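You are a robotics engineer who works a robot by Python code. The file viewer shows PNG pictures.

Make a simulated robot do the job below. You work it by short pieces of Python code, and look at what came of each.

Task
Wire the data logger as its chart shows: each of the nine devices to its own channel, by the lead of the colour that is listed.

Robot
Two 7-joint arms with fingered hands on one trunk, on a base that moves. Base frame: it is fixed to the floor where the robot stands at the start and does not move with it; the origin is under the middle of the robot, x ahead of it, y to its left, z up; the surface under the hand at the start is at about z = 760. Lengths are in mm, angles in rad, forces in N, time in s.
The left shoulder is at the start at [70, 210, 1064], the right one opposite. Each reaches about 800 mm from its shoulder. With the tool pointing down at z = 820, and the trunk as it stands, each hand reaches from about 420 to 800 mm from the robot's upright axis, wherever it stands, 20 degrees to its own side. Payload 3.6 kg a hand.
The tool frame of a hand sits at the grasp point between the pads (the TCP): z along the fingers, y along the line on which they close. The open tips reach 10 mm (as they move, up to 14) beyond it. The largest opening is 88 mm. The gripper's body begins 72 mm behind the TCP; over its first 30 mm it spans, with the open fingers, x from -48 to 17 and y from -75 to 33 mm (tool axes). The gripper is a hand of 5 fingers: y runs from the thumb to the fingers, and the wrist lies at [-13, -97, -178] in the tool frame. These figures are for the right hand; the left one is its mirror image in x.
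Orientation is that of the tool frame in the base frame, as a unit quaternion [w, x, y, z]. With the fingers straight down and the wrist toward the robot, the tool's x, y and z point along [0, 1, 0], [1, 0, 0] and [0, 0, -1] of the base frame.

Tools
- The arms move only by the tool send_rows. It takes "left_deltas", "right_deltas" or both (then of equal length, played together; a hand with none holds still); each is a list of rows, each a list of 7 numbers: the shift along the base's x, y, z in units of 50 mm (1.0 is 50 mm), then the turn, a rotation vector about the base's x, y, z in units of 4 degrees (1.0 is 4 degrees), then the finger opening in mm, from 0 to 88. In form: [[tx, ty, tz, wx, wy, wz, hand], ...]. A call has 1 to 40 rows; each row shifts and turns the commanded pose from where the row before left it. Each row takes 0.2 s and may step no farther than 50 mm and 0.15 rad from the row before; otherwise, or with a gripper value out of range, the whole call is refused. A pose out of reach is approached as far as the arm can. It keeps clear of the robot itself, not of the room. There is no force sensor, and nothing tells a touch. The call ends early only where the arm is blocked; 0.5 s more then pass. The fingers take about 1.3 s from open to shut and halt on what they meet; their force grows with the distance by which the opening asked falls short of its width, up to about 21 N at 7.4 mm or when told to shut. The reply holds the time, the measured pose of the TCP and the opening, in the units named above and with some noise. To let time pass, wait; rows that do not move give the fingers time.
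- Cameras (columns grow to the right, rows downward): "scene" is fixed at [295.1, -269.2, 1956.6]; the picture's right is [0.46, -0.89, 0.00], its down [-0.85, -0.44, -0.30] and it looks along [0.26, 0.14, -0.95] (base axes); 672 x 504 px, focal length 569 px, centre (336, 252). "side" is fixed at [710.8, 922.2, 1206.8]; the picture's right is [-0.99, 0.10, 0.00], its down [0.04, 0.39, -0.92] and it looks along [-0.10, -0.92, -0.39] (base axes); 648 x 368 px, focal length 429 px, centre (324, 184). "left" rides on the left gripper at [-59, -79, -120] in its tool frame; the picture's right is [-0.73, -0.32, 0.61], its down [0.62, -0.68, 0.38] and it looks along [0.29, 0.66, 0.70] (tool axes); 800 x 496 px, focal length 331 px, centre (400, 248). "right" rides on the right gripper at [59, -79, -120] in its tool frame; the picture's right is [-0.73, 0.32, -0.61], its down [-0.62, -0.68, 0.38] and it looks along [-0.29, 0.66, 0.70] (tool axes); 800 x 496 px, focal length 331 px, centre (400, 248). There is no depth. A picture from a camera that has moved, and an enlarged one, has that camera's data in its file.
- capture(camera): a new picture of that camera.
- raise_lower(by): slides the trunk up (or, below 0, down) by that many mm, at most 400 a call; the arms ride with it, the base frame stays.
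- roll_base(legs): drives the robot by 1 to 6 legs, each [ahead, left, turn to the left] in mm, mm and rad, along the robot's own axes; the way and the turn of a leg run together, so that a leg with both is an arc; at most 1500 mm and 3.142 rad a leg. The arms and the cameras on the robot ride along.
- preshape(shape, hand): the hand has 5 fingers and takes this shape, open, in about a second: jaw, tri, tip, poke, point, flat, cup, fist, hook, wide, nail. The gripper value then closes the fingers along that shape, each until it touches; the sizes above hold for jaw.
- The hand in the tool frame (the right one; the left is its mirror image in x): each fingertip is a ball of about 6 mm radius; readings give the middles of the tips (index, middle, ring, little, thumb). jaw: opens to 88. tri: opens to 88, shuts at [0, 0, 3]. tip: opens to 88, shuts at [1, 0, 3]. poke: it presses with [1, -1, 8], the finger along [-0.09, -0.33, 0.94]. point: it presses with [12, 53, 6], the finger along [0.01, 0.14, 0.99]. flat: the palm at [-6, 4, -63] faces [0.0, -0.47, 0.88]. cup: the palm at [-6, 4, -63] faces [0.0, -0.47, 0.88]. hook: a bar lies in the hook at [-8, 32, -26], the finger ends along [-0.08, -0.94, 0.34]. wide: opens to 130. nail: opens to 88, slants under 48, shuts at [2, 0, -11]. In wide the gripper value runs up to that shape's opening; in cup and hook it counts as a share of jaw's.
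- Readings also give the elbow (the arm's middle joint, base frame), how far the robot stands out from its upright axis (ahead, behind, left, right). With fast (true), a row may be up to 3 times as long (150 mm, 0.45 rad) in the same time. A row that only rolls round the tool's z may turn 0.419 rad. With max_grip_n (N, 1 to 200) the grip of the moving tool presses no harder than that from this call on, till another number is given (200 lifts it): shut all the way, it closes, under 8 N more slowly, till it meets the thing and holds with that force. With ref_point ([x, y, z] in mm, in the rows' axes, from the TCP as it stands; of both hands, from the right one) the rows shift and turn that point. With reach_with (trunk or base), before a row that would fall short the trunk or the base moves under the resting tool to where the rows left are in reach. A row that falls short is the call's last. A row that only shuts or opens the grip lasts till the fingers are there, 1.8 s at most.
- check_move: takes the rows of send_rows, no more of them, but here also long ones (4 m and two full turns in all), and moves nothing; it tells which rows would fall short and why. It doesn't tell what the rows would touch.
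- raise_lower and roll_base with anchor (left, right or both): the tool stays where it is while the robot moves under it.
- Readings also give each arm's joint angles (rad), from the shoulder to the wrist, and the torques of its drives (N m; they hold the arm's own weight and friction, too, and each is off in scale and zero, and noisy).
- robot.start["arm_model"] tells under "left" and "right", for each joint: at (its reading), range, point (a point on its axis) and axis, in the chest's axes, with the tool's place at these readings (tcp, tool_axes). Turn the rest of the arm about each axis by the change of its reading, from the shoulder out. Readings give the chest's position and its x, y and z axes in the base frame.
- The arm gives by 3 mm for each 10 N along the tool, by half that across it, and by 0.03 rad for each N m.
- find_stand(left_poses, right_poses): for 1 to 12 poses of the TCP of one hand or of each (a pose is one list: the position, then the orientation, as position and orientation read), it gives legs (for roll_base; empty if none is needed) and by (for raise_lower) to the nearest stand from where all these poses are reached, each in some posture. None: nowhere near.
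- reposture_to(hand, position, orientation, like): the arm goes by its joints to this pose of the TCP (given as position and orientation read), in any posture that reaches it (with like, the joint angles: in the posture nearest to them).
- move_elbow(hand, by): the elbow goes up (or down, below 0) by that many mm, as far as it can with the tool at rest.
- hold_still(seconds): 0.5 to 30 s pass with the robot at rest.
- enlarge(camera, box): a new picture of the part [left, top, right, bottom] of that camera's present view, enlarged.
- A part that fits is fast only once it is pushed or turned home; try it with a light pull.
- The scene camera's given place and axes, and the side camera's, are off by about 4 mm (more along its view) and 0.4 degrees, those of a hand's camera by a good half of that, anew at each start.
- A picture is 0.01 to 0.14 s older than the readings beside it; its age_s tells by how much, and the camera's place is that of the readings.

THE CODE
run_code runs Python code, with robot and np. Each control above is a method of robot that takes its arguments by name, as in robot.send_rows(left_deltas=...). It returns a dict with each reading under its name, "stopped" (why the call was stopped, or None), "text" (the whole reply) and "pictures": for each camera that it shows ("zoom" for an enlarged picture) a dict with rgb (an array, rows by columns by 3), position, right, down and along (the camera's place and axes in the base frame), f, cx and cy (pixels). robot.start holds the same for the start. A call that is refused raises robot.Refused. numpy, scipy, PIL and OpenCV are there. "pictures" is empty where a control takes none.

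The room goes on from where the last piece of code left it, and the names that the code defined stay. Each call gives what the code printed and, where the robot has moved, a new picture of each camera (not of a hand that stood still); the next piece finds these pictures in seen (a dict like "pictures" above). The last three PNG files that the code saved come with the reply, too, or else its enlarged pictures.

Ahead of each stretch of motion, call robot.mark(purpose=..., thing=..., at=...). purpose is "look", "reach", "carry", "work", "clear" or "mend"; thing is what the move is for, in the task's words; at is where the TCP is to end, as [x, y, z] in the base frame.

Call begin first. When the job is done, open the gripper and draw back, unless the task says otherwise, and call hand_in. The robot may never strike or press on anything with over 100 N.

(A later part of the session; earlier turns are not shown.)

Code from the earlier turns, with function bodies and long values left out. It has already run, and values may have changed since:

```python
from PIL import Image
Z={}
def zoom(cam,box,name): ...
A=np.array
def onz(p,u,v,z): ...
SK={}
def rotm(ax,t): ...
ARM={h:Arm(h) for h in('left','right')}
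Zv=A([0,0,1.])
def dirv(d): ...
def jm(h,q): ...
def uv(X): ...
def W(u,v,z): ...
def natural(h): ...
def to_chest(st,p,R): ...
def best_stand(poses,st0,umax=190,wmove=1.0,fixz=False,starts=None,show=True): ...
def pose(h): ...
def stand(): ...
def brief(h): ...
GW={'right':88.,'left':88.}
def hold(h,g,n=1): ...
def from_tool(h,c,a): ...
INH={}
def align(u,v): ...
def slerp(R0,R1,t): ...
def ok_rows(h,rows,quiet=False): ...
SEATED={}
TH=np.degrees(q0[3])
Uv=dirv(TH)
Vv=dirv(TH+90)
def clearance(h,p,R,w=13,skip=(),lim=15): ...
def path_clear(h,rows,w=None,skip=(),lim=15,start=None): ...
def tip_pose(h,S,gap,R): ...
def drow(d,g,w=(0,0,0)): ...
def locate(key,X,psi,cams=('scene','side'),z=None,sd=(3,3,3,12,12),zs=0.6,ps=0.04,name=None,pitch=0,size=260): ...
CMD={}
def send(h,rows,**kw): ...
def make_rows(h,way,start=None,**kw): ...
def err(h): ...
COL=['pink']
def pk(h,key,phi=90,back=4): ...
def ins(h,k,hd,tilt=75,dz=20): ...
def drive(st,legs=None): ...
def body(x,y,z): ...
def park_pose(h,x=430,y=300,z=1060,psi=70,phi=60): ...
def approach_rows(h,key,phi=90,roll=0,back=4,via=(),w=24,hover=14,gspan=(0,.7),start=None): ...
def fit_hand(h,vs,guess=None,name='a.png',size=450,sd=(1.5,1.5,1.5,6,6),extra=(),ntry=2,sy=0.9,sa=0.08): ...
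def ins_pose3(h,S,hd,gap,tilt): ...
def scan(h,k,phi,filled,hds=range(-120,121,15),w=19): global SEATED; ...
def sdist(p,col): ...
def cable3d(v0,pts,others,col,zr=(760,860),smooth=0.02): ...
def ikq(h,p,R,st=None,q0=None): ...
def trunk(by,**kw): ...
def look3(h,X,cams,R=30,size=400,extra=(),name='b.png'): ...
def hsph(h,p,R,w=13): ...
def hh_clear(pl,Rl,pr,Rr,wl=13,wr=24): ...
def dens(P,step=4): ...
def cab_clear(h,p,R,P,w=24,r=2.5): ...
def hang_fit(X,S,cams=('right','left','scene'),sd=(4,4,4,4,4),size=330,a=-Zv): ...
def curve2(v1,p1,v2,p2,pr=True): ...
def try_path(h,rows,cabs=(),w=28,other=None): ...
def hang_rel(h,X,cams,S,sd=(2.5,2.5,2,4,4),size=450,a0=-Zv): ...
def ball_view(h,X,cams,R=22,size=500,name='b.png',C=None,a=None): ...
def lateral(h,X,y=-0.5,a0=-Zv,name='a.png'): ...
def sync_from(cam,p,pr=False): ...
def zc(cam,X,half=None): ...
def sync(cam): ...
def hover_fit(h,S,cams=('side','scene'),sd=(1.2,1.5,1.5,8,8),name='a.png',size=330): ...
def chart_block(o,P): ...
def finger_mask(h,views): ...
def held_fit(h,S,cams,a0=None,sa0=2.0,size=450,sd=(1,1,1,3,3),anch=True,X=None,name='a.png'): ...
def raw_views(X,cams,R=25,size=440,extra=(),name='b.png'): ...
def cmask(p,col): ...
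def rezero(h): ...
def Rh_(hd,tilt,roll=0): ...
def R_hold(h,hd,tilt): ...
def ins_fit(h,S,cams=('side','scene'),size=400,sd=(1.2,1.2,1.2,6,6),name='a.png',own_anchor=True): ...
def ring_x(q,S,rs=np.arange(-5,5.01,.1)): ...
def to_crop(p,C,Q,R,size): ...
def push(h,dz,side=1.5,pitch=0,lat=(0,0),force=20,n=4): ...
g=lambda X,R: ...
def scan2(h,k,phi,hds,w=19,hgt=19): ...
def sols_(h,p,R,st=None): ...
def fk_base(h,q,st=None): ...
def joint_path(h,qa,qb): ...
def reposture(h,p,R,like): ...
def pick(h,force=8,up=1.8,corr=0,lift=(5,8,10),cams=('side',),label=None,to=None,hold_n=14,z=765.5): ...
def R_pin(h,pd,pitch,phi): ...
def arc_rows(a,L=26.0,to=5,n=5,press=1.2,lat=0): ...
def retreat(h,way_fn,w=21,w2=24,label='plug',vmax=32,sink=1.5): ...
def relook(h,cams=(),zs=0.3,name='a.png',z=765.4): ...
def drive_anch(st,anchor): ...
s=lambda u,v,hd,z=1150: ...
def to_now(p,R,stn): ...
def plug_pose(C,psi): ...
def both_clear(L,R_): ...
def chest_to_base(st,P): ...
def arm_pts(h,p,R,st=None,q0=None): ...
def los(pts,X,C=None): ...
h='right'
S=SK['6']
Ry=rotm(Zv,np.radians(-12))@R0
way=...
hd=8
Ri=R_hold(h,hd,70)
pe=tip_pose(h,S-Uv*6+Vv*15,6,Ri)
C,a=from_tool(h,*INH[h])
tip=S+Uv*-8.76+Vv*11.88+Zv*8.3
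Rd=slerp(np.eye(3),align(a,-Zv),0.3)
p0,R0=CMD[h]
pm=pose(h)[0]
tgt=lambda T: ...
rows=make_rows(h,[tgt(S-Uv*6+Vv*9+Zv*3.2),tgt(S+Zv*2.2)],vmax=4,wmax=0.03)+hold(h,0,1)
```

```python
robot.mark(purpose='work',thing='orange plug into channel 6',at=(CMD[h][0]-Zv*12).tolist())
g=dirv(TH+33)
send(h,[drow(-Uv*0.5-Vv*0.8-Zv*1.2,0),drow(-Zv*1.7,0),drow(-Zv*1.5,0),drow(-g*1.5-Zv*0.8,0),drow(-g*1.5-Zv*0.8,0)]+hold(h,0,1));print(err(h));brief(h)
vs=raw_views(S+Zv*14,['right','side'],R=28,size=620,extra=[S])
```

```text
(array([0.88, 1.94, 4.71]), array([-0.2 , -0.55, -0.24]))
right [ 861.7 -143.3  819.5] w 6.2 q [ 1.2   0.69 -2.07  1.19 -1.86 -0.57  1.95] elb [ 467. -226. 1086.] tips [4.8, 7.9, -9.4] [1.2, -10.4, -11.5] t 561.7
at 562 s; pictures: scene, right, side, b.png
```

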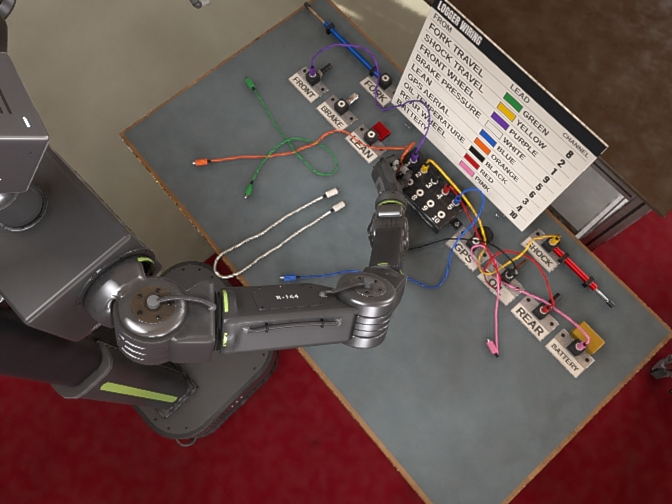

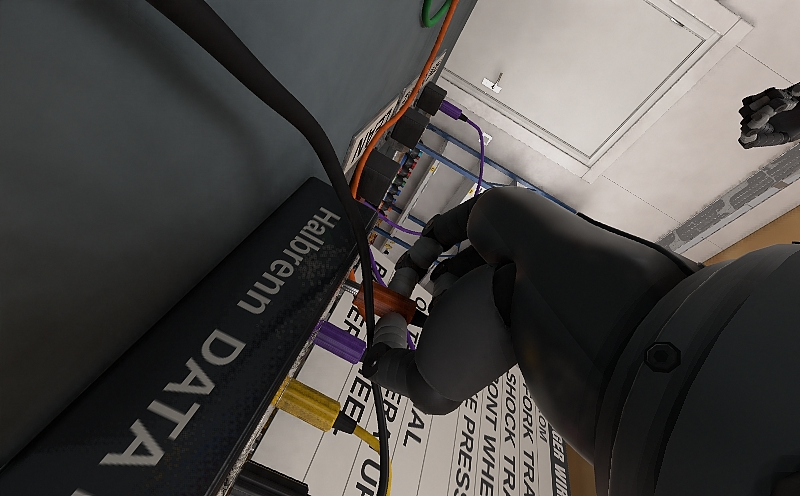

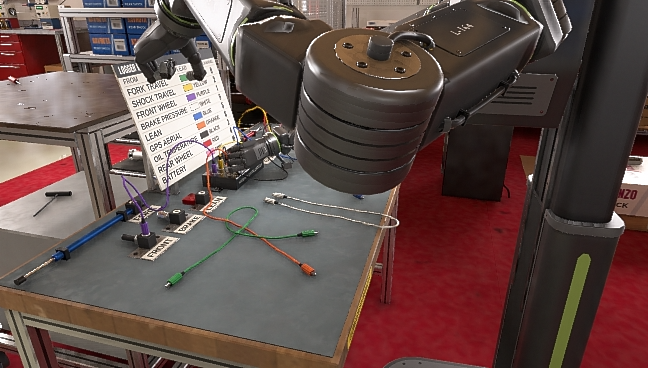

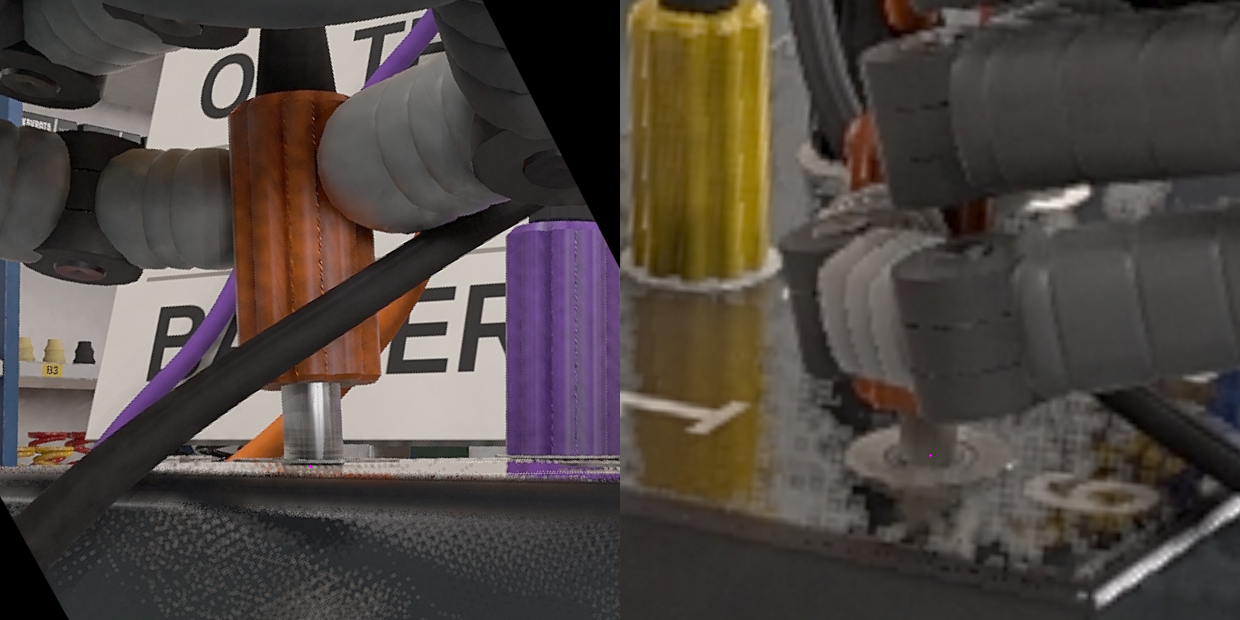

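```python
push(h,9.5,side=0,lat=(-0.4,-2.6),n=5,force=18)
vs=raw_views(S+Zv*14,['right','side'],R=28,size=620,extra=[S,S+Zv*26]);brief(h)
```

```text
dF [-4.3 -0.3 11.2] [-0.08  1.5   8.71]
right [ 859.8 -144.3  812. ] w 6.0 q [ 1.18  0.67 -2.07  1.16 -1.88 -0.6   1.96] elb [ 473. -223. 1080.] tips [3.1, 7.9, -9.9] [0.0, -11.1, -12.0] t 563.2
at 563 s; pictures: scene, right, side, b.png
```

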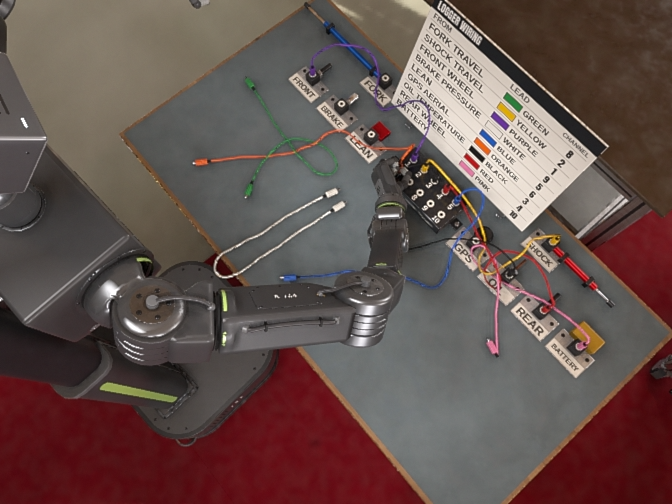

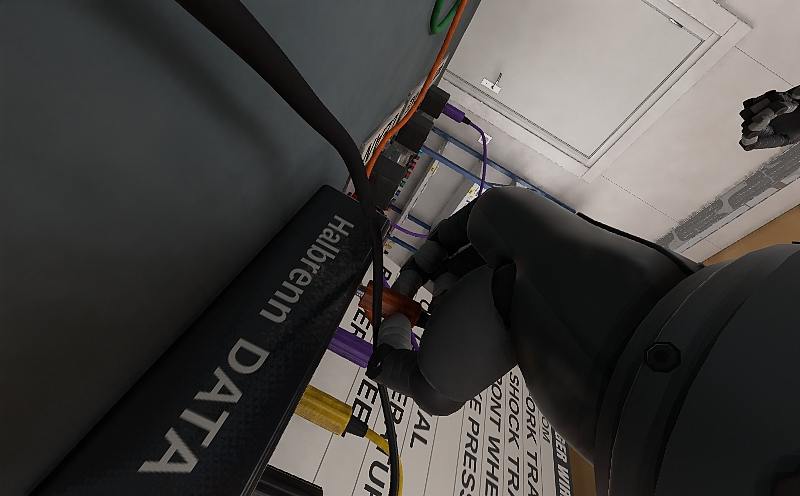

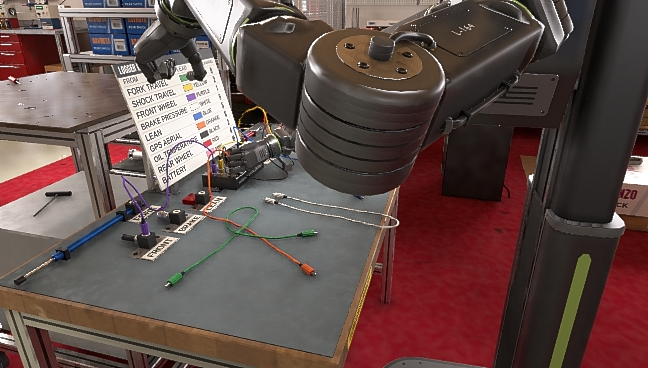

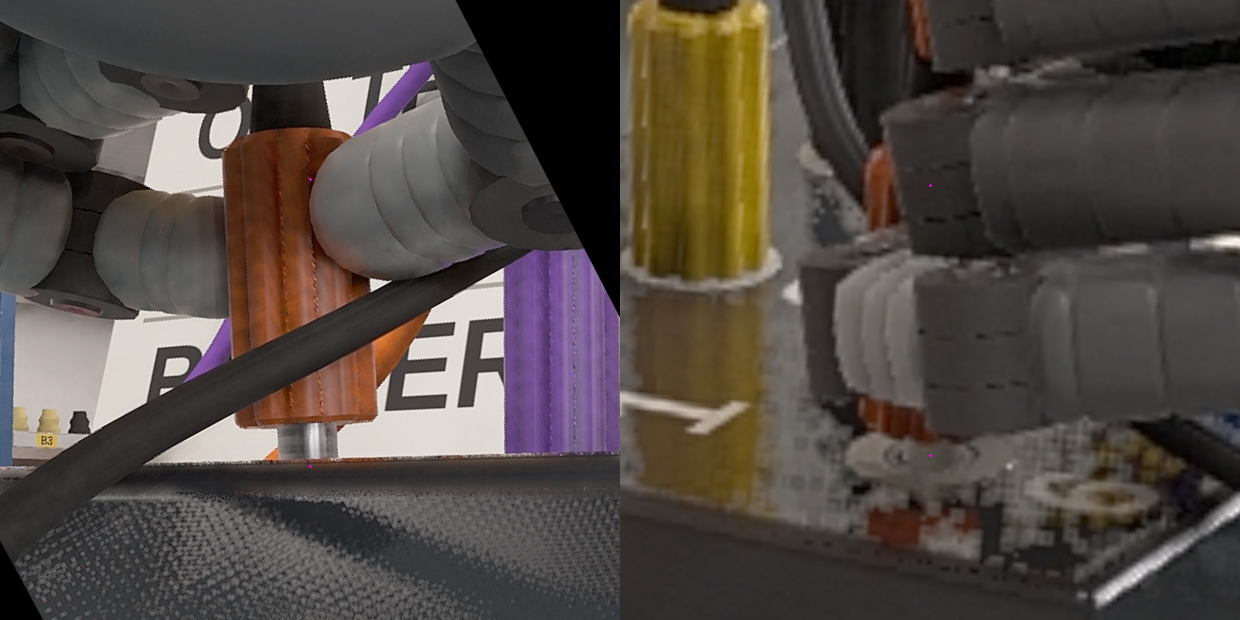

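```python
send(h,[drow(Uv*0.9-Vv*0.8-Zv*0.5,0)])
push(h,4.8,side=0,lat=(0.3,-0.3),n=3,force=18)
vs=raw_views(S+Zv*14,['right','side'],R=28,size=620,extra=[S,S+Zv*26]);brief(h)
```

```text
dF [-4.4 -2.3  7. ] [1.31 2.87 9.51]
right [ 860.2 -145.5  808.1] w 6.0 q [ 1.17  0.66 -2.08  1.12 -1.88 -0.61  1.99] elb [ 471. -220. 1075.] tips [3.1, 7.9, -9.9] [-0.6, -10.4, -13.1] t 564.9
at 565 s; pictures: scene, right, side, b.png
```

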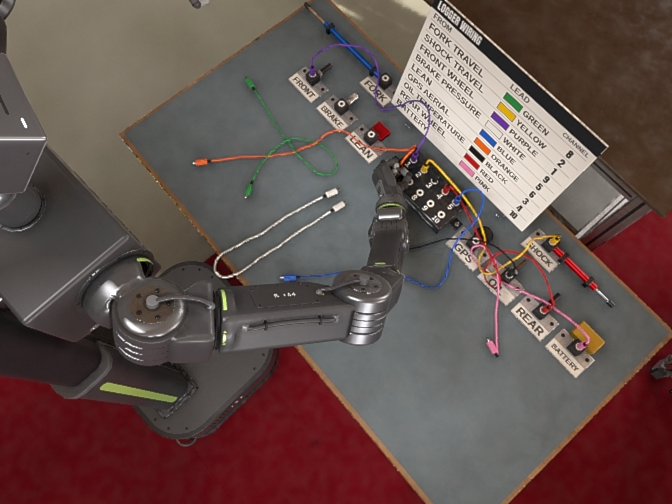

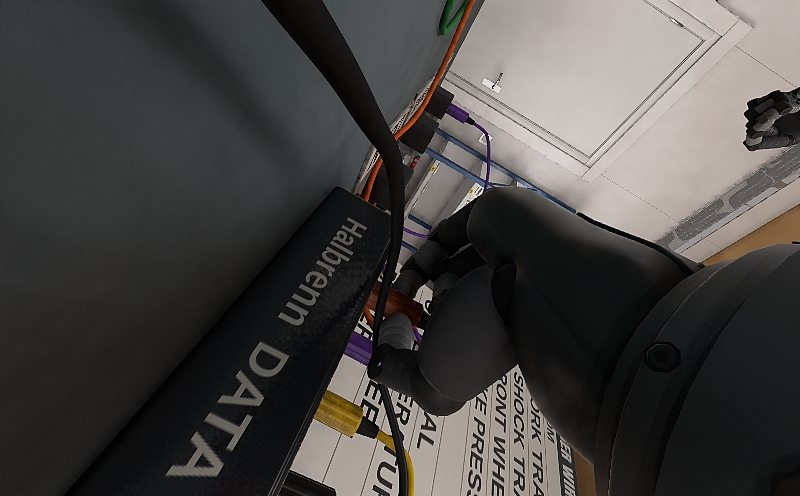

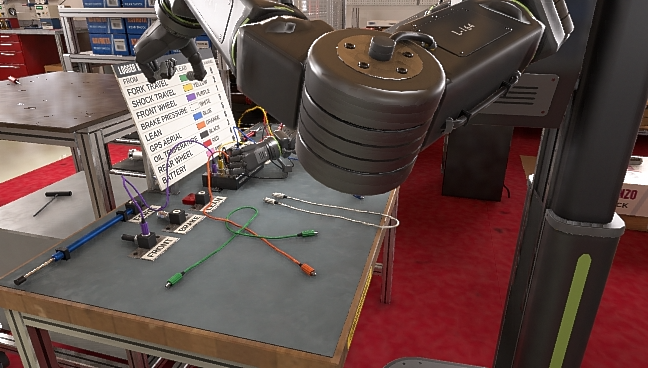

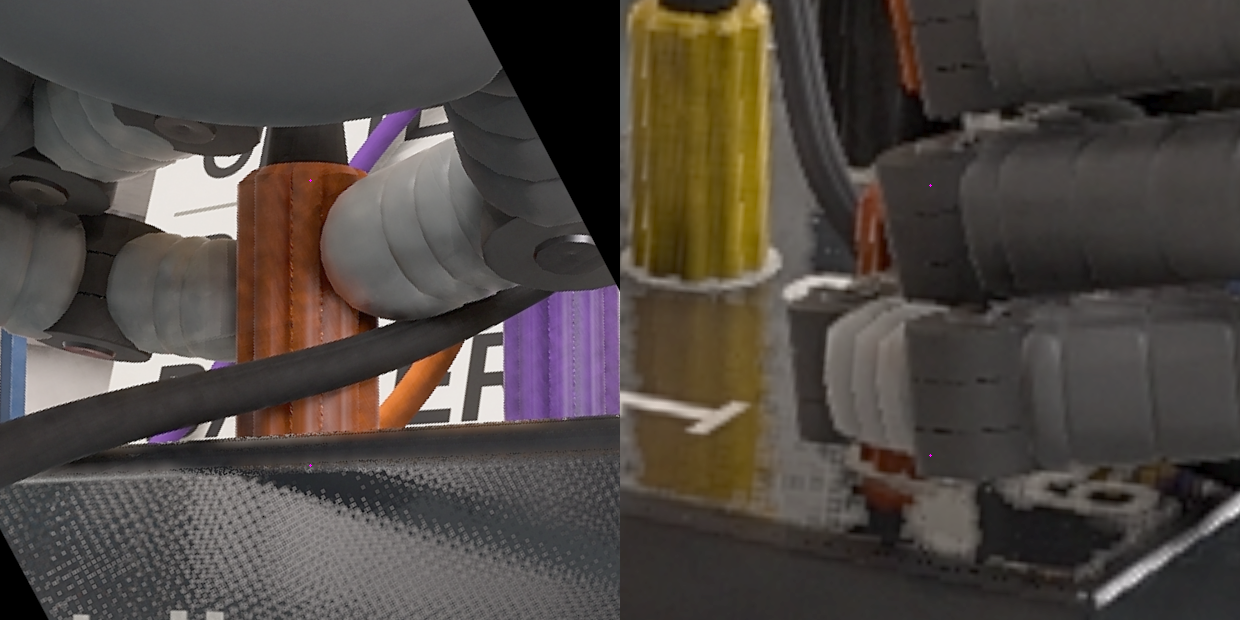

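```python
SEATED['6']='orange';COL[0]='green'
zoom('scene',[225,60,345,215],'z1');v=Z['z1']
Image.fromarray(v['rgb']).save('b.png')
X=onz(seen['scene'],250,190,765.4);im0=locate(('green',0),X,TH+170,sd=(5,5,3,15,15))
X=onz(seen['scene'],250,83,765.4);im1=locate(('green',1),X,TH+88,sd=(5,5,3,15,15))
Image.fromarray(np.hstack([im0,im1])).save('a.png')
hds=list(range(0,25,4))
for t in (62,66,70): print(t,scan('left','FORK',t,list(SEATED),hds),hds)
P1=pk('left',('green',0),65,6);P2=ins('left','FORK',12,67)
best_stand([P1,P2],stand(),umax=200,starts=[s(190,330,0,1150),s(190,200,0,1120)])
best_stand([P1,P2],stand(),umax=200,wmove=30,starts=[s(190,330,0,1150),s(190,200,0,1120)])
```

```text
('green', 0) uv [565.4 377.4 764.9] psi(table) -148.6 pitch 0.1 score 2.38 214 0.03
('green', 1) uv [738.5 594.4 765.1] psi(table) 82.4 pitch 0.6 score 2.23 206 0.03
62  10  10  10  10   9   8   7 [0, 4, 8, 12, 16, 20, 24]
66   5  10  10  10   8   4   5 [0, 4, 8, 12, 16, 20, 24]
70   1   8  10  10   7   2   2 [0, 4, 8, 12, 16, 20, 24]
stand [ 308.  231.  -37. 1150.] uv [200.  328.8] rel -15 cost 0.21
   left [ 0.41  1.12 -1.05  2.05  1.35 -0.62  0.01] margin 0.46 elbow z 1008
   left [ 0.75  0.39 -0.66  0.88  0.8  -0.17 -1.42] margin 0.79 elbow z 951
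stand [304. 229. -18. 990.] uv [197.3 325.4] rel 4 cost 1.68
   left [ 1.28  0.85 -1.49  2.09  1.67 -0.84  0.17] margin 0.42 elbow z 925
   left [ 1.34  0.11 -1.41  0.69  1.18 -0.23 -1.18] margin 0.51 elbow z 921
at 565 s; pictures: z1.png, b.png, a.png
```

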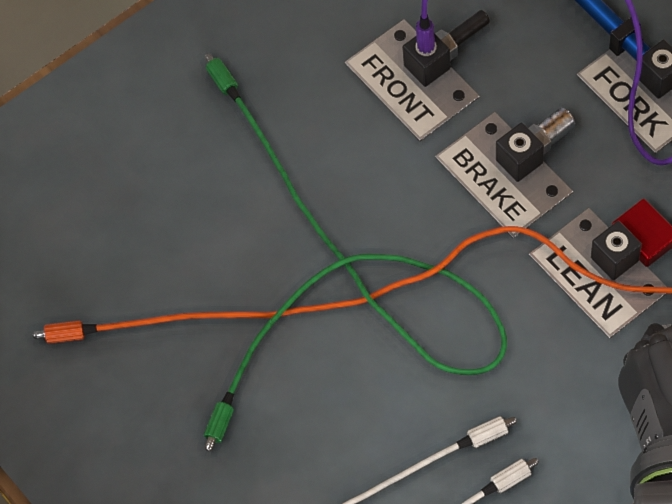

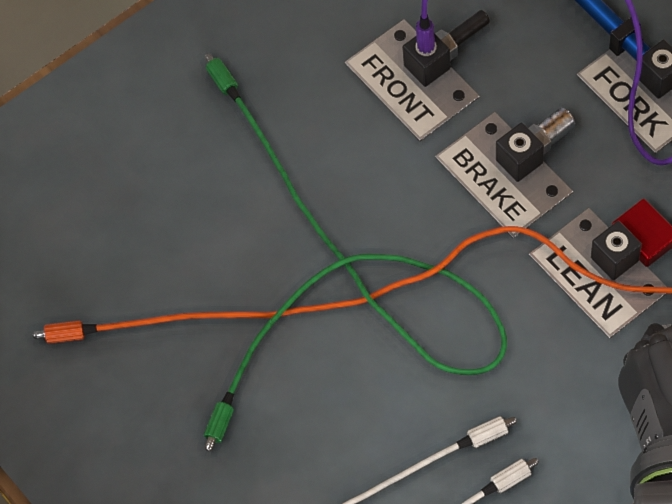

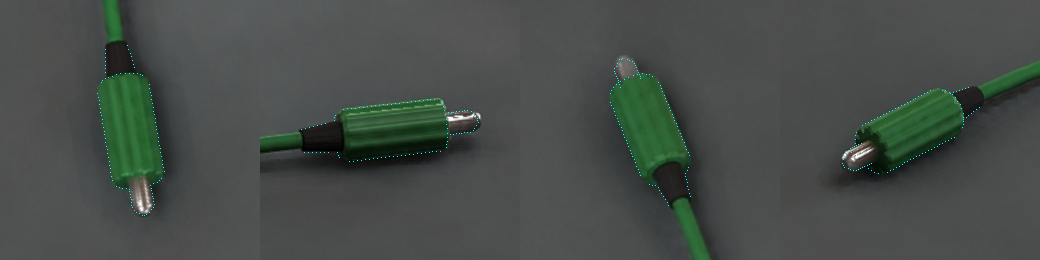

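```python
def evalst(st,poses,q0=None):
    out=[]
    for (h_,p,R) in poses:
        st_,Q=None,None
        best=None
        for qq in natural(h_)[:3] if isinstance(natural(h_),(list,tuple)) else [natural(h_)[0]]:
            r=ARM[h_].ik(*to_chest(st,p,R),qq,it=100)
            if best is None or (r[1],-jm(h_,r[0]).min())<(best[1],-jm(h_,best[0]).min()): best=r
        out.append((np.round(best[0],2).tolist(),round(float(best[1]),2)))
    return out
for (u_,v_,hd_,z) in [(195,326,4,1130),(200,326,-12,1130),(200,200,-5,1130),(200,150,0,1110),(200,430,-25,1130),(200,500,-30,1150),(200,230,-15,1150)]:
    print((u_,v_,hd_,z),evalst(s(u_,v_,hd_,z),[P1,P2]))
```

```text
(195, 326, 4, 1130) [([0.9, 0.74, -1.43, 1.85, 1.5, -0.76, -0.07], 0.01), ([1.17, -0.11, -1.66, 0.22, 0.36, 0.17, -0.23], 24.54)]
(200, 326, -12, 1130) [([0.39, 1.06, -0.95, 2.07, 1.35, -0.75, 0.01], 0.0), ([0.91, 0.43, -1.01, 0.88, 0.45, -0.13, -0.79], 0.0)]
(200, 200, -5, 1130) [([0.3, 1.18, -0.79, 1.93, 1.75, -0.86, -0.5], 0.01), ([0.98, 0.43, -1.03, 0.65, -0.77, 0.24, 0.42], 0.0)]
(200, 150, 0, 1110) [([0.4, 1.17, -0.79, 1.85, 1.85, -1.0, -0.61], 0.01), ([1.09, 0.29, -0.95, 0.36, -0.75, 0.45, 0.27], 0.06)]
(200, 430, -25, 1130) [([0.51, 1.07, -1.15, 2.15, 0.95, -0.62, 0.56], 0.01), ([0.78, 0.53, -0.86, 1.06, -0.08, -0.33, -0.28], 0.0)]
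(200, 500, -30, 1150) [([0.47, 0.92, -1.12, 2.06, 0.78, -0.68, 0.71], 0.0), ([0.78, 0.44, -0.81, 0.93, -0.29, -0.35, -0.13], 0.0)]
(200, 230, -15, 1150) [([0.04, 1.34, -0.73, 2.01, 1.82, -0.58, -0.51], 0.01), ([0.83, 0.68, -1.01, 0.91, -0.74, 0.07, 0.49], 0.0)]
at 565 s; pictures: none, as the robot has not moved
```

```python
print(evalst(s(198,415,-25,1194),[P1,P2]),evalst(s(198,415,-25,1150),[P1,P2]))
h='right';pp,Rp=park_pose('right',500,260,1040,90,60)
ok=retreat(h,lambda pm,R0,f:[(pm-f*22+Zv*9,R0),(pm-f*55+Zv*48,slerp(R0,Rp,.1)),(pm-f*90+Zv*130-Vv*30,slerp(R0,Rp,.5)),(pp,Rp)],w=21,w2=24,label='orange plug in channel 6')
vs=raw_views(SK['6']+Zv*14+Uv*10,['side','scene','left'],R=55,size=560,extra=[SK['6'],SK['6']+Zv*26])
```

```text
[([0.52, 1.04, -1.31, 1.98, 0.95, -0.43, 0.48], 0.0), ([0.83, 0.49, -1.1, 0.79, -0.82, -0.21, 0.63], 0.0)] [([0.5, 1.1, -1.2, 2.11, 0.97, -0.54, 0.51], 0.0), ([0.74, 0.52, -0.82, 1.0, -0.13, -0.26, -0.28], 0.0)]
23 {'table': (13.5, 27, 0), 'logger': (12.3, 0, 0), 'plug6': (7.3, 17, 0)}
right [ 698.6 -167.4 1043.5] w 22.9 q [ 2.14  1.36 -2.2   2.03  1.6  -0.66  0.83] elb [ 288. -294. 1219.] tips [1.6, 18.3, -9.6] [1.2, -18.6, -11.3] t 570.8
at 571 s; pictures: scene, right, side, b.png
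```

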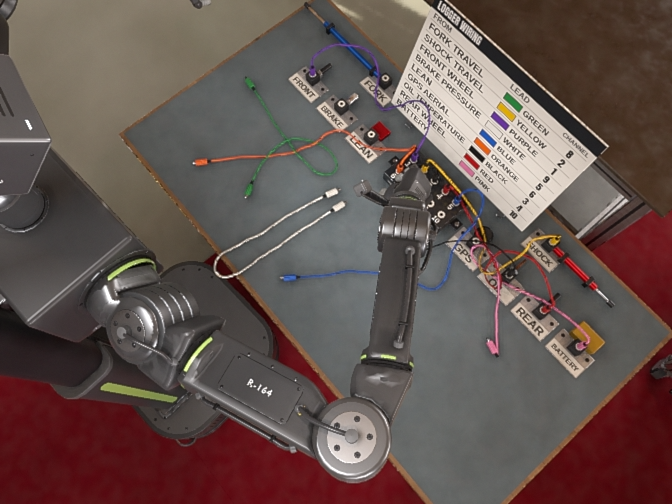

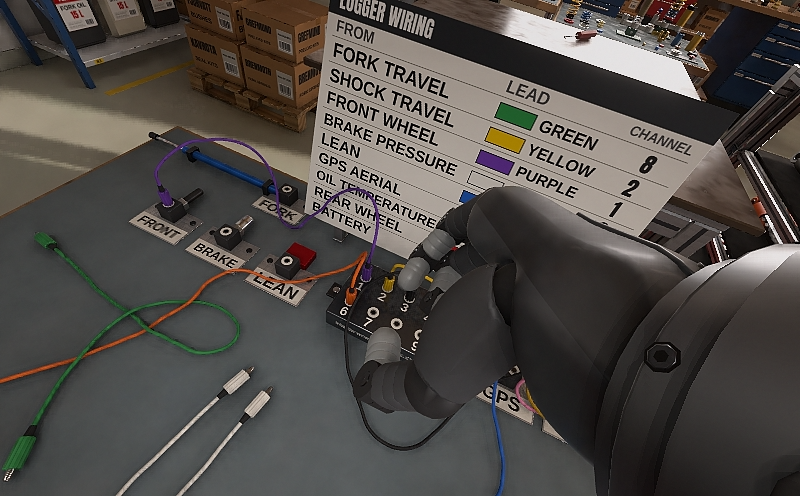

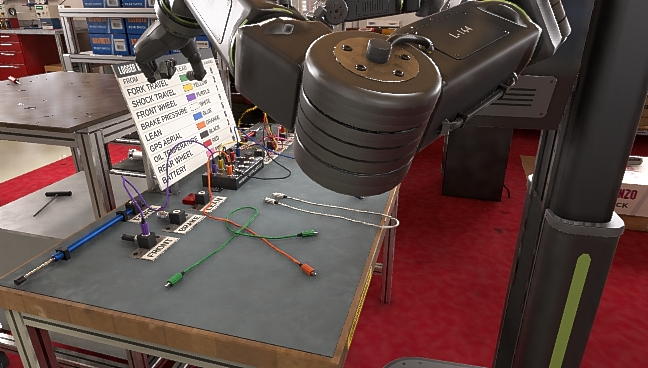

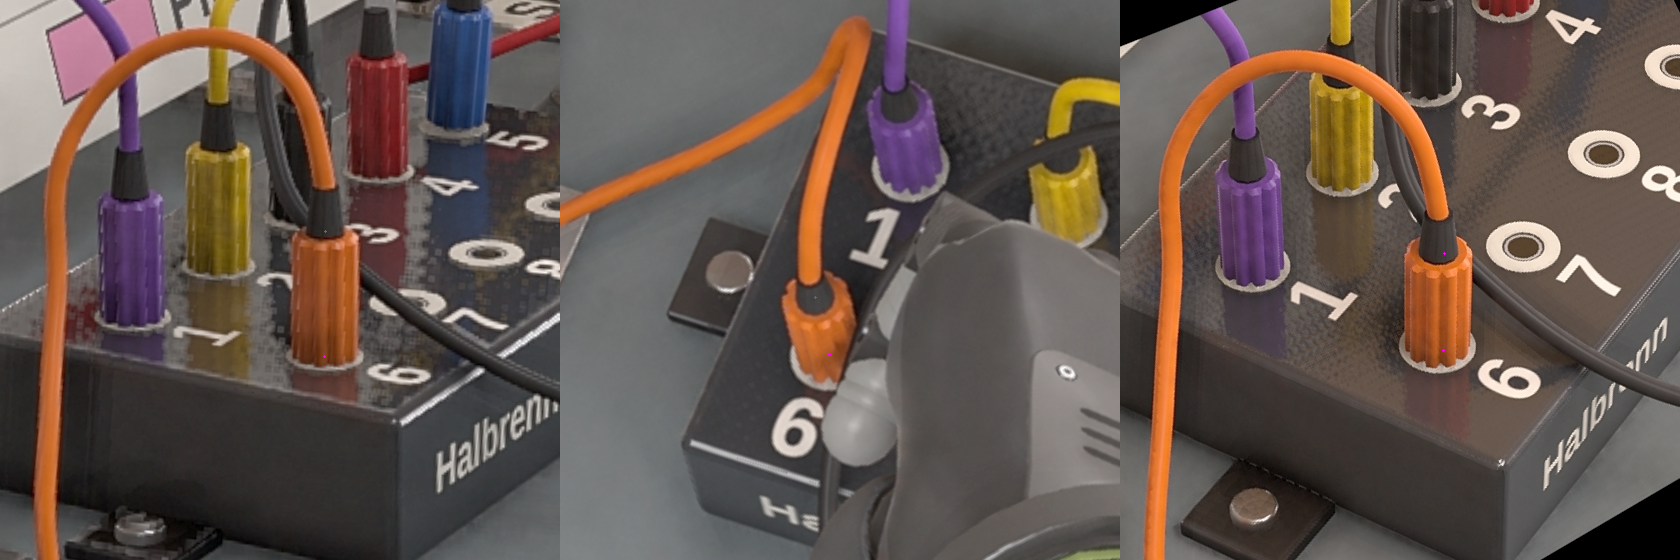

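```python
h='left';key=('green',0)
robot.mark(purpose='reach',thing='green plug',at=P1[1].tolist())
drive(s(197,412,-25));trunk(-42);rezero(h)
rows=approach_rows(h,key,65,0,back=6,w=24)
print(both_clear(rows,[]))
if ok_rows(h,rows):
    send(h,rows+hold(h,24,1));GW[h]=24;brief(h);print(err(h))
    relook(h,cams=('side','scene'))
```

```text
stand [195.2 415.2] -25.1 1190.5 [array([ 0.63, -0.22,  2.6 ]), array([ 1.26, -0.64,  3.3 ])]
trunk 1150.6 [array([ 1.13, -0.82, -0.3 ]), array([ 1.96, -1.54,  2.4 ])]
sync left [-0.72  2.33  1.87] [0.07 0.01 0.35]
11 rows; path {'table': (14.6, 17, 10)} at grasp {'table': (0.7, 0)}
394.0
left [667.6 137.4 768.2] w 23.4 q [ 0.45  1.11 -1.14  2.14  0.94 -0.55  0.53] elb [ 784.  524. 1010.] tips [-2.4, 18.1, -10.4] [-1.7, -18.3, -11.2] t 578.3
(array([-0.12, -3.13, -1.31]), array([-1.02, -0.25,  0.53]))
relook shift [ 0.2  0.  -0.3] dpsi 0.0 score 2.86
at 578 s; pictures: scene, right, left, side, a.png
```

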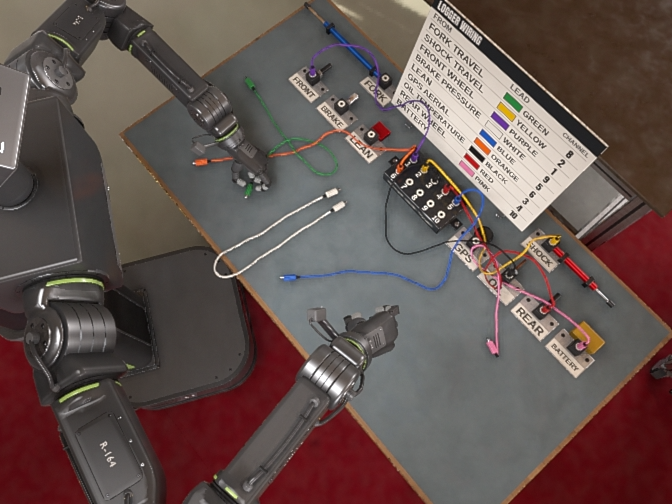

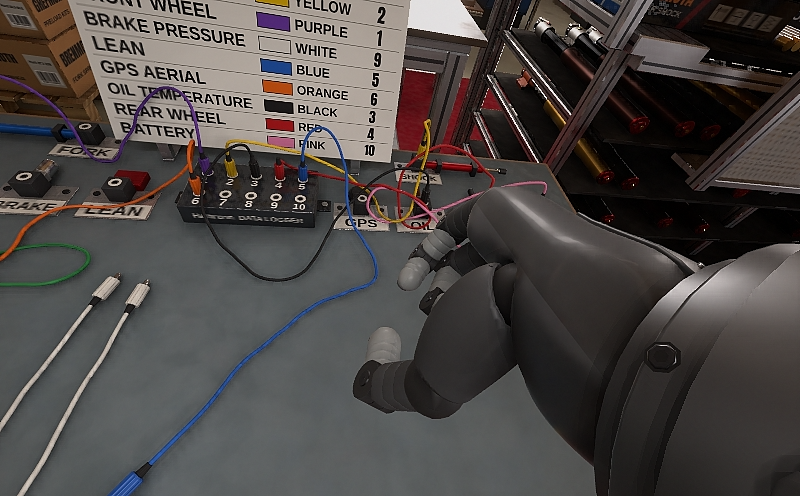

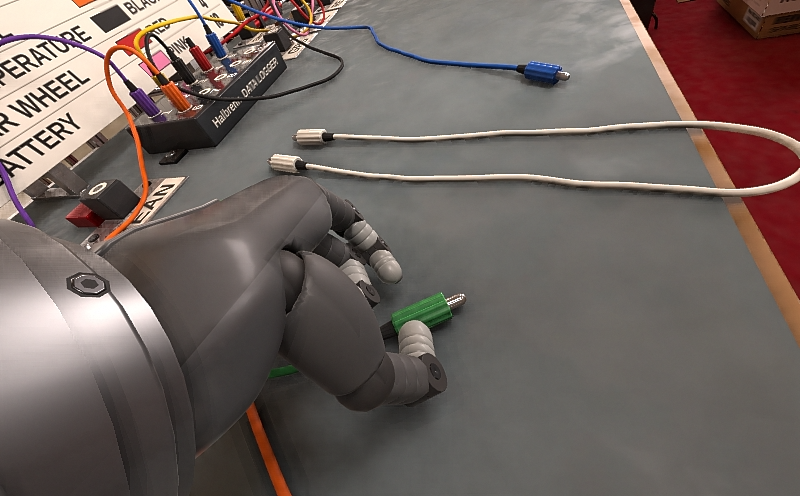

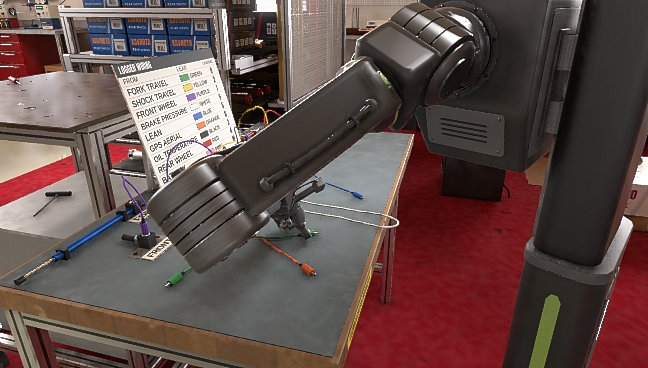

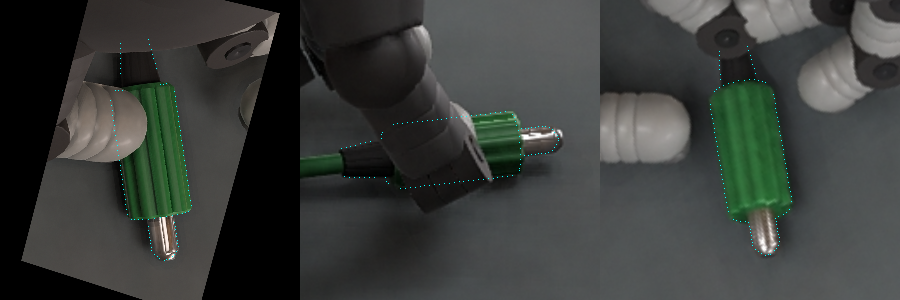

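```python
pick(h,label='green plug to FORK',to='FORK',up=1.0,cams=('side','scene'))
```

```text
sync left [0. 0. 0.] [0. 0. 0.]
closed err [-2.15 -0.19 -0.89] z [765.2 766.8] dF [0.  1.1 1.7]
left [665.8 140.3 754.6] w 8.7 q [ 0.43  1.1  -1.15  2.12  0.92 -0.52  0.52] elb [ 781.  521. 1004.] tips [-2.8, 8.9, -10.2] [-2.5, -13.0, -12.6] t 581.1
c [-6.2  -0.92 -5.77] phi 65.8 ay -2.6 along 5.41 out 2.71 score 1.97
at 582 s; pictures: scene, left, side, a.png
```

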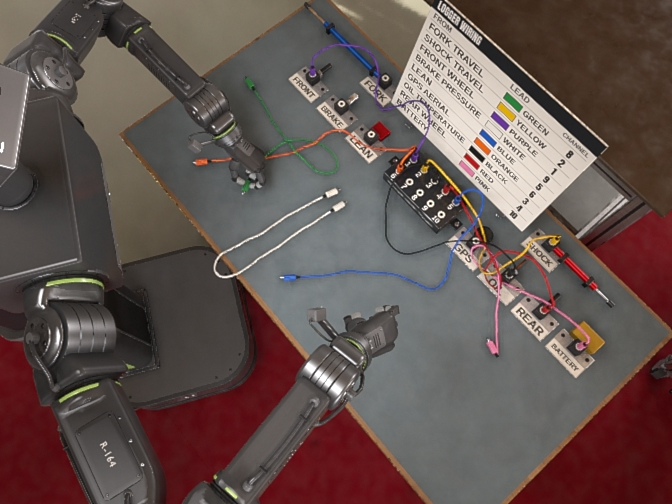

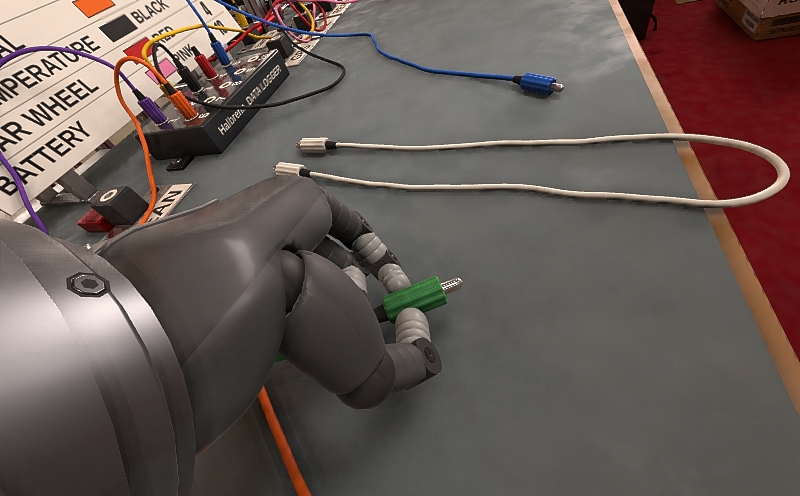

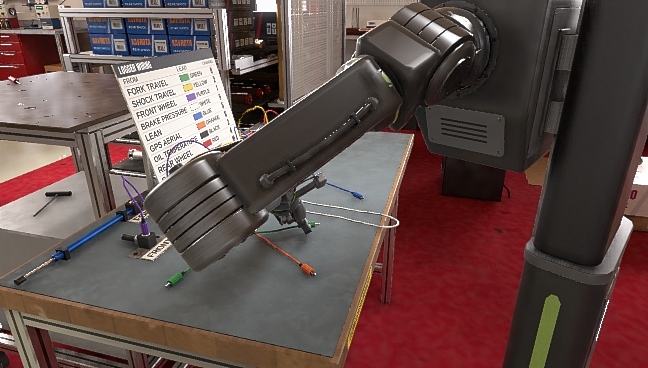

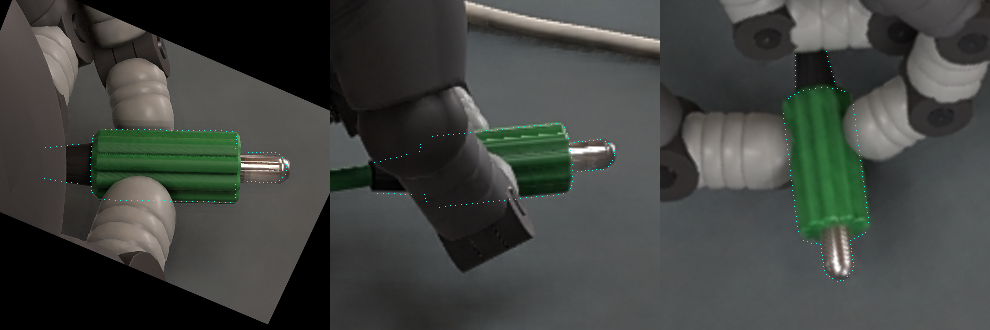

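```python
S=SK['FORK'];hd=12;COL[0]='green';Ri=R_hold(h,hd,64);Rm=R_hold(h,35,64)
p0,R0=CMD[h];Ry=rotm(Zv,np.radians(12))@R0
way=[(W(590,435,830),slerp(R0,Ry,.8)),(W(660,485,885),slerp(Ry,Rm,.45)),(W(775,465,915),Rm),(W(895,408,880),slerp(Rm,Ri,.75))]
rows=make_rows(h,way,vmax=24)+hold(h,0,1)
print(len(rows),path_clear(h,rows),both_clear(rows,[]))
if ok_rows(h,rows):
    send(h,rows);brief(h);print(err(h))
    held_fit(h,None,('side',),sd=(1.5,1.5,1.5,8,8),size=330)
    zoom('scene',[265,30,425,190],'z1');Image.fromarray(Z['z1']['rgb']).save('b.png')
    zoom('side',[100,130,270,260],'z2');Image.fromarray(Z['z2']['rgb']).save('c.png')
```

```text
25 {} 425.7
left hand would fall short: row 9, 10, 17 (row 9: joint 4 at its end (1 is at the shoulder); short by 7.0 mm and 0.052 rad; another posture of the arm reaches the last pose; with reach_with the robot looks for a place from which the rows are in reach)
left fingertips at the last pose, as now bent (base frame): [[970.0, 40.0, 882.0], [940.0, 54.0, 907.0], [941.0, 56.0, 923.0], [942.0, 57.0, 933.0], [971.0, 61.0, 882.0]]
at 582 s; pictures: scene, side
```

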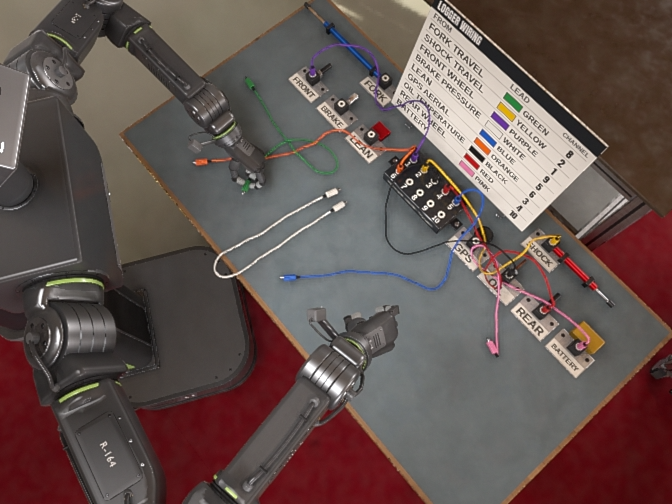

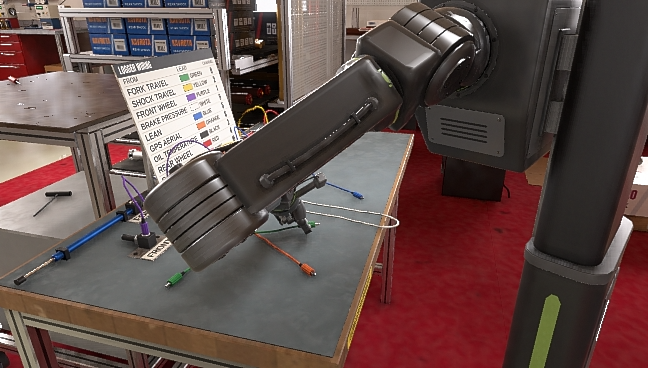

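```python
def try_ways(h,ways,vmax=24,tail=1):
    for way in ways:
        rows=make_rows(h,way,vmax=vmax)+hold(h,GW[h],tail)
        if ok_rows(h,rows): return rows
Rm=R_hold(h,32,64);Ry=rotm(Zv,np.radians(8))@R0
ways=[[(W(612,422,822),slerp(R0,Ry,.8)),(W(705,468,865),slerp(Ry,Rm,.25)),(W(795,462,905),slerp(Ry,Rm,.85)),(W(895,408,880),slerp(Rm,Ri,.75))],
      [(W(625,410,822),slerp(R0,Ry,.8)),(W(725,450,860),slerp(Ry,Rm,.2)),(W(810,450,900),slerp(Ry,Rm,.7)),(W(895,408,880),slerp(Rm,Ri,.75))]]
rows=try_ways(h,ways)
if rows:
    print(len(rows),path_clear(h,rows))
    send(h,rows);brief(h);print(err(h))
    held_fit(h,None,('side',),sd=(1.5,1.5,1.5,8,8),size=330)
    zoom('scene',[265,30,425,190],'z1');Image.fromarray(Z['z1']['rgb']).save('b.png')
    zoom('side',[100,130,270,260],'z2');Image.fromarray(Z['z2']['rgb']).save('c.png')
```

```text
24 {}
left [981.7  46.8 880.2] w 5.8 q [ 0.82  0.95 -1.17  1.76 -0.12 -0.77  0.18] elb [ 815.  449. 1016.] tips [-2.4, 7.5, -10.0] [-3.1, -11.4, -12.7] t 587.6
(array([-0.8 ,  0.02,  0.2 ]), array([-0.61,  0.31, -1.33]))
c [-7.87 -0.92 -6.47] phi 70.0 ay 2.3 along 6.52 out 2.83 score 0.82
at 588 s; pictures: scene, left, side, b.png, z2.png, c.png
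```

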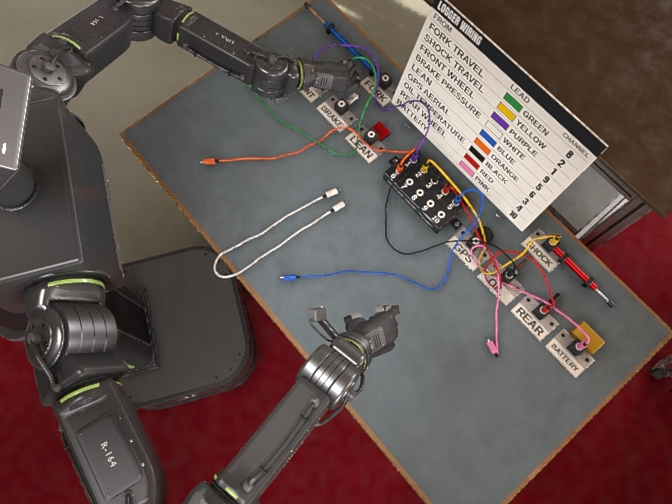

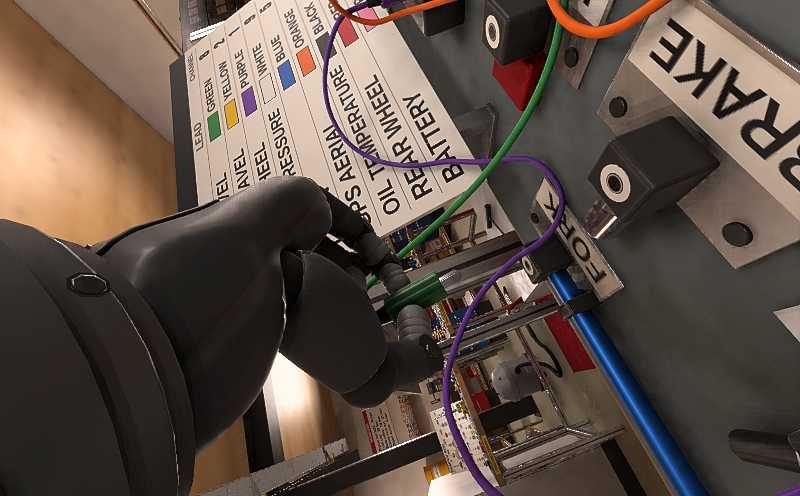

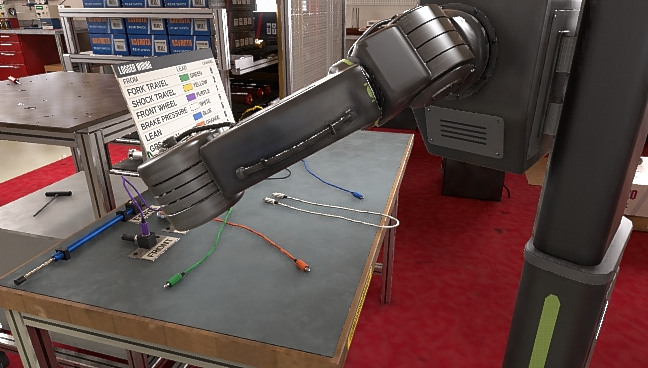

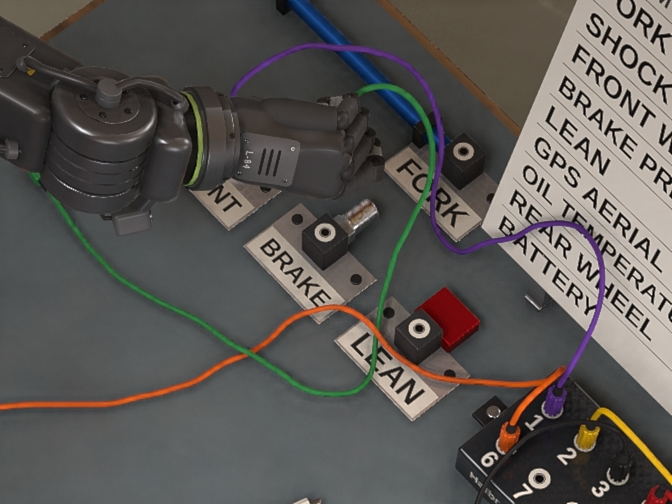

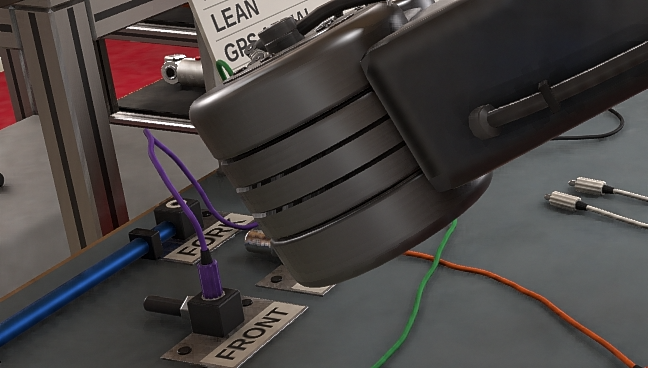

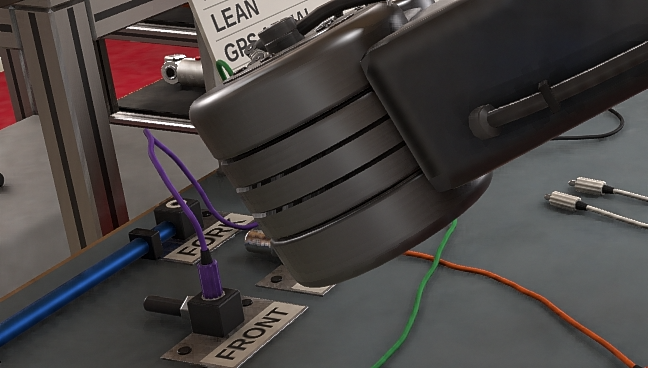

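```python
pl_px=[(497,495),(462,445),(447,390),(455,340),(480,295),(515,260),(550,232),(562,205),(555,175),(530,160),(490,160),(440,164),(380,162)]
ps_px=[(235,95),(270,62),(320,46),(370,50),(410,68),(435,100),(441,150),(436,200),(437,230),(460,250),(490,243),(530,232),(570,222),(592,235)]
PUR=curve2(seen['left'],pl_px,Z['z1'],ps_px);print(uv(S))
held_fit(h,None,('scene','right'),sd=(1.5,1.5,1.5,8,8),size=330)
for hd_ in (8,12,16):
    Ri=R_hold(h,hd_,67);print(hd_,cab_clear(h,tip_pose(h,S,3,Ri),Ri,PUR,13),clearance(h,tip_pose(h,S,-10,Ri),Ri,lim=20))
```

```text
[[906, 486, 872], [925, 468, 879], [945, 444, 876], [960, 419, 860], [960, 398, 834], [955, 386, 804], [948, 379, 777], [939, 368, 765], [936, 348, 759], [931, 333, 770], [937, 318, 790], [953, 294, 818], [959, 267, 860]] res [0.  0.2 0.6 0.2 0.6 0.2 0.7 0.4 0.5 0.7 0.3 0.  0.4]
[985.9 383.9 787.1]
c [-8.29 -1.32 -6.92] phi 77.2 ay -2.1 along 6.36 out 3.09 score 0.62
8 (np.float64(5.7), 19) {'table': (19.7, 27), 'chart': (13.1, 3), 'FORK': (12.7, 17), 'plugFRONT': (19.4, 26)}
12 (np.float64(4.0), 19) {'table': (19.7, 27), 'chart': (11.1, 3), 'BRAKE': (13.7, 27), 'FORK': (12.7, 17)}
16 (np.float64(2.6), 19) {'table': (19.7, 27), 'chart': (9.3, 3), 'BRAKE': (5.7, 27), 'FORK': (12.7, 17)}
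at 588 s; pictures: a.png
```

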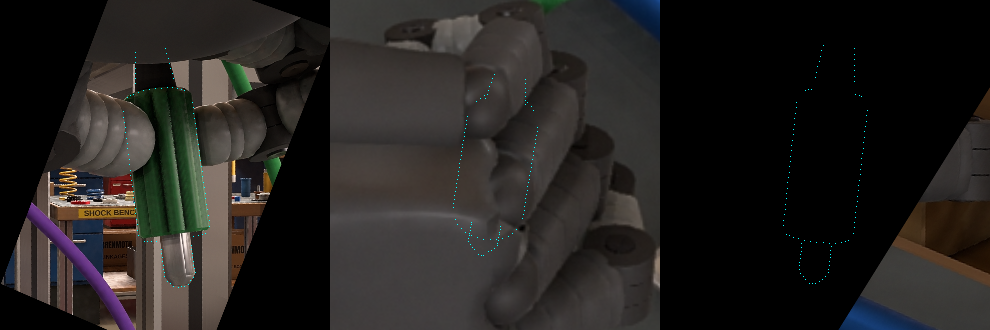

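```python
c_,a_=INH[h];ph=np.radians(73);a_=A([-np.sin(ph),0,np.cos(ph)]);INH[h]=(A([-7.7,-1.2,-6.6]),a_)
rezero(h);hd=9;Ri=R_hold(h,hd,67)
way=[(tip_pose(h,S-Uv*45+Vv*8,84,Ri),Ri),(tip_pose(h,S+Uv*16+Vv*2,72,Ri),Ri),(tip_pose(h,S+Uv*16+Vv*2,42,Ri),Ri),(tip_pose(h,S+Uv*3+Vv*1,12,Ri),Ri)]
rows=make_rows(h,way,vmax=16)+hold(h,0,1)
try_path(h,rows,[PUR],w=13)
if ok_rows(h,rows):
    send(h,rows);brief(h);print(err(h))
    d,a=ins_fit(h,S,cams=('side',),sd=(1.5,1.5,1.5,8,8))
    raw_views(S+Zv*18,['left','side','scene'],R=55,size=520,extra=[S])
```

```text
sync left [0. 0. 0.] [0. 0. 0.]
cables [(-10.6, 20)] hands 467.6 {'chart': (11.9, 2, 7)}
left [1072.   -14.2  827.1] w 5.8 q [ 0.87  0.64 -1.07  1.05 -0.13 -0.22 -0.05] elb [802. 363. 985.] tips [-2.4, 7.5, -10.0] [-1.7, -12.6, -11.6] t 590.9
(array([ 0.08, -0.98,  1.62]), array([-0.52,  0.06, -1.2 ]))
own ring [ 0.4  0.8 -0. ] 1.01;  ring side [-0.   0.  -0.1] 0.66;
c [-6.71 -1.58 -6.57] phi 72.8 ay -7.4 along 5.53 out 2.64 score 1.32
tip-socket [ 1.27  3.66 13.74] tilt [-6.6  5.8]
at 591 s; pictures: scene, left, side, a.png, b.png
```

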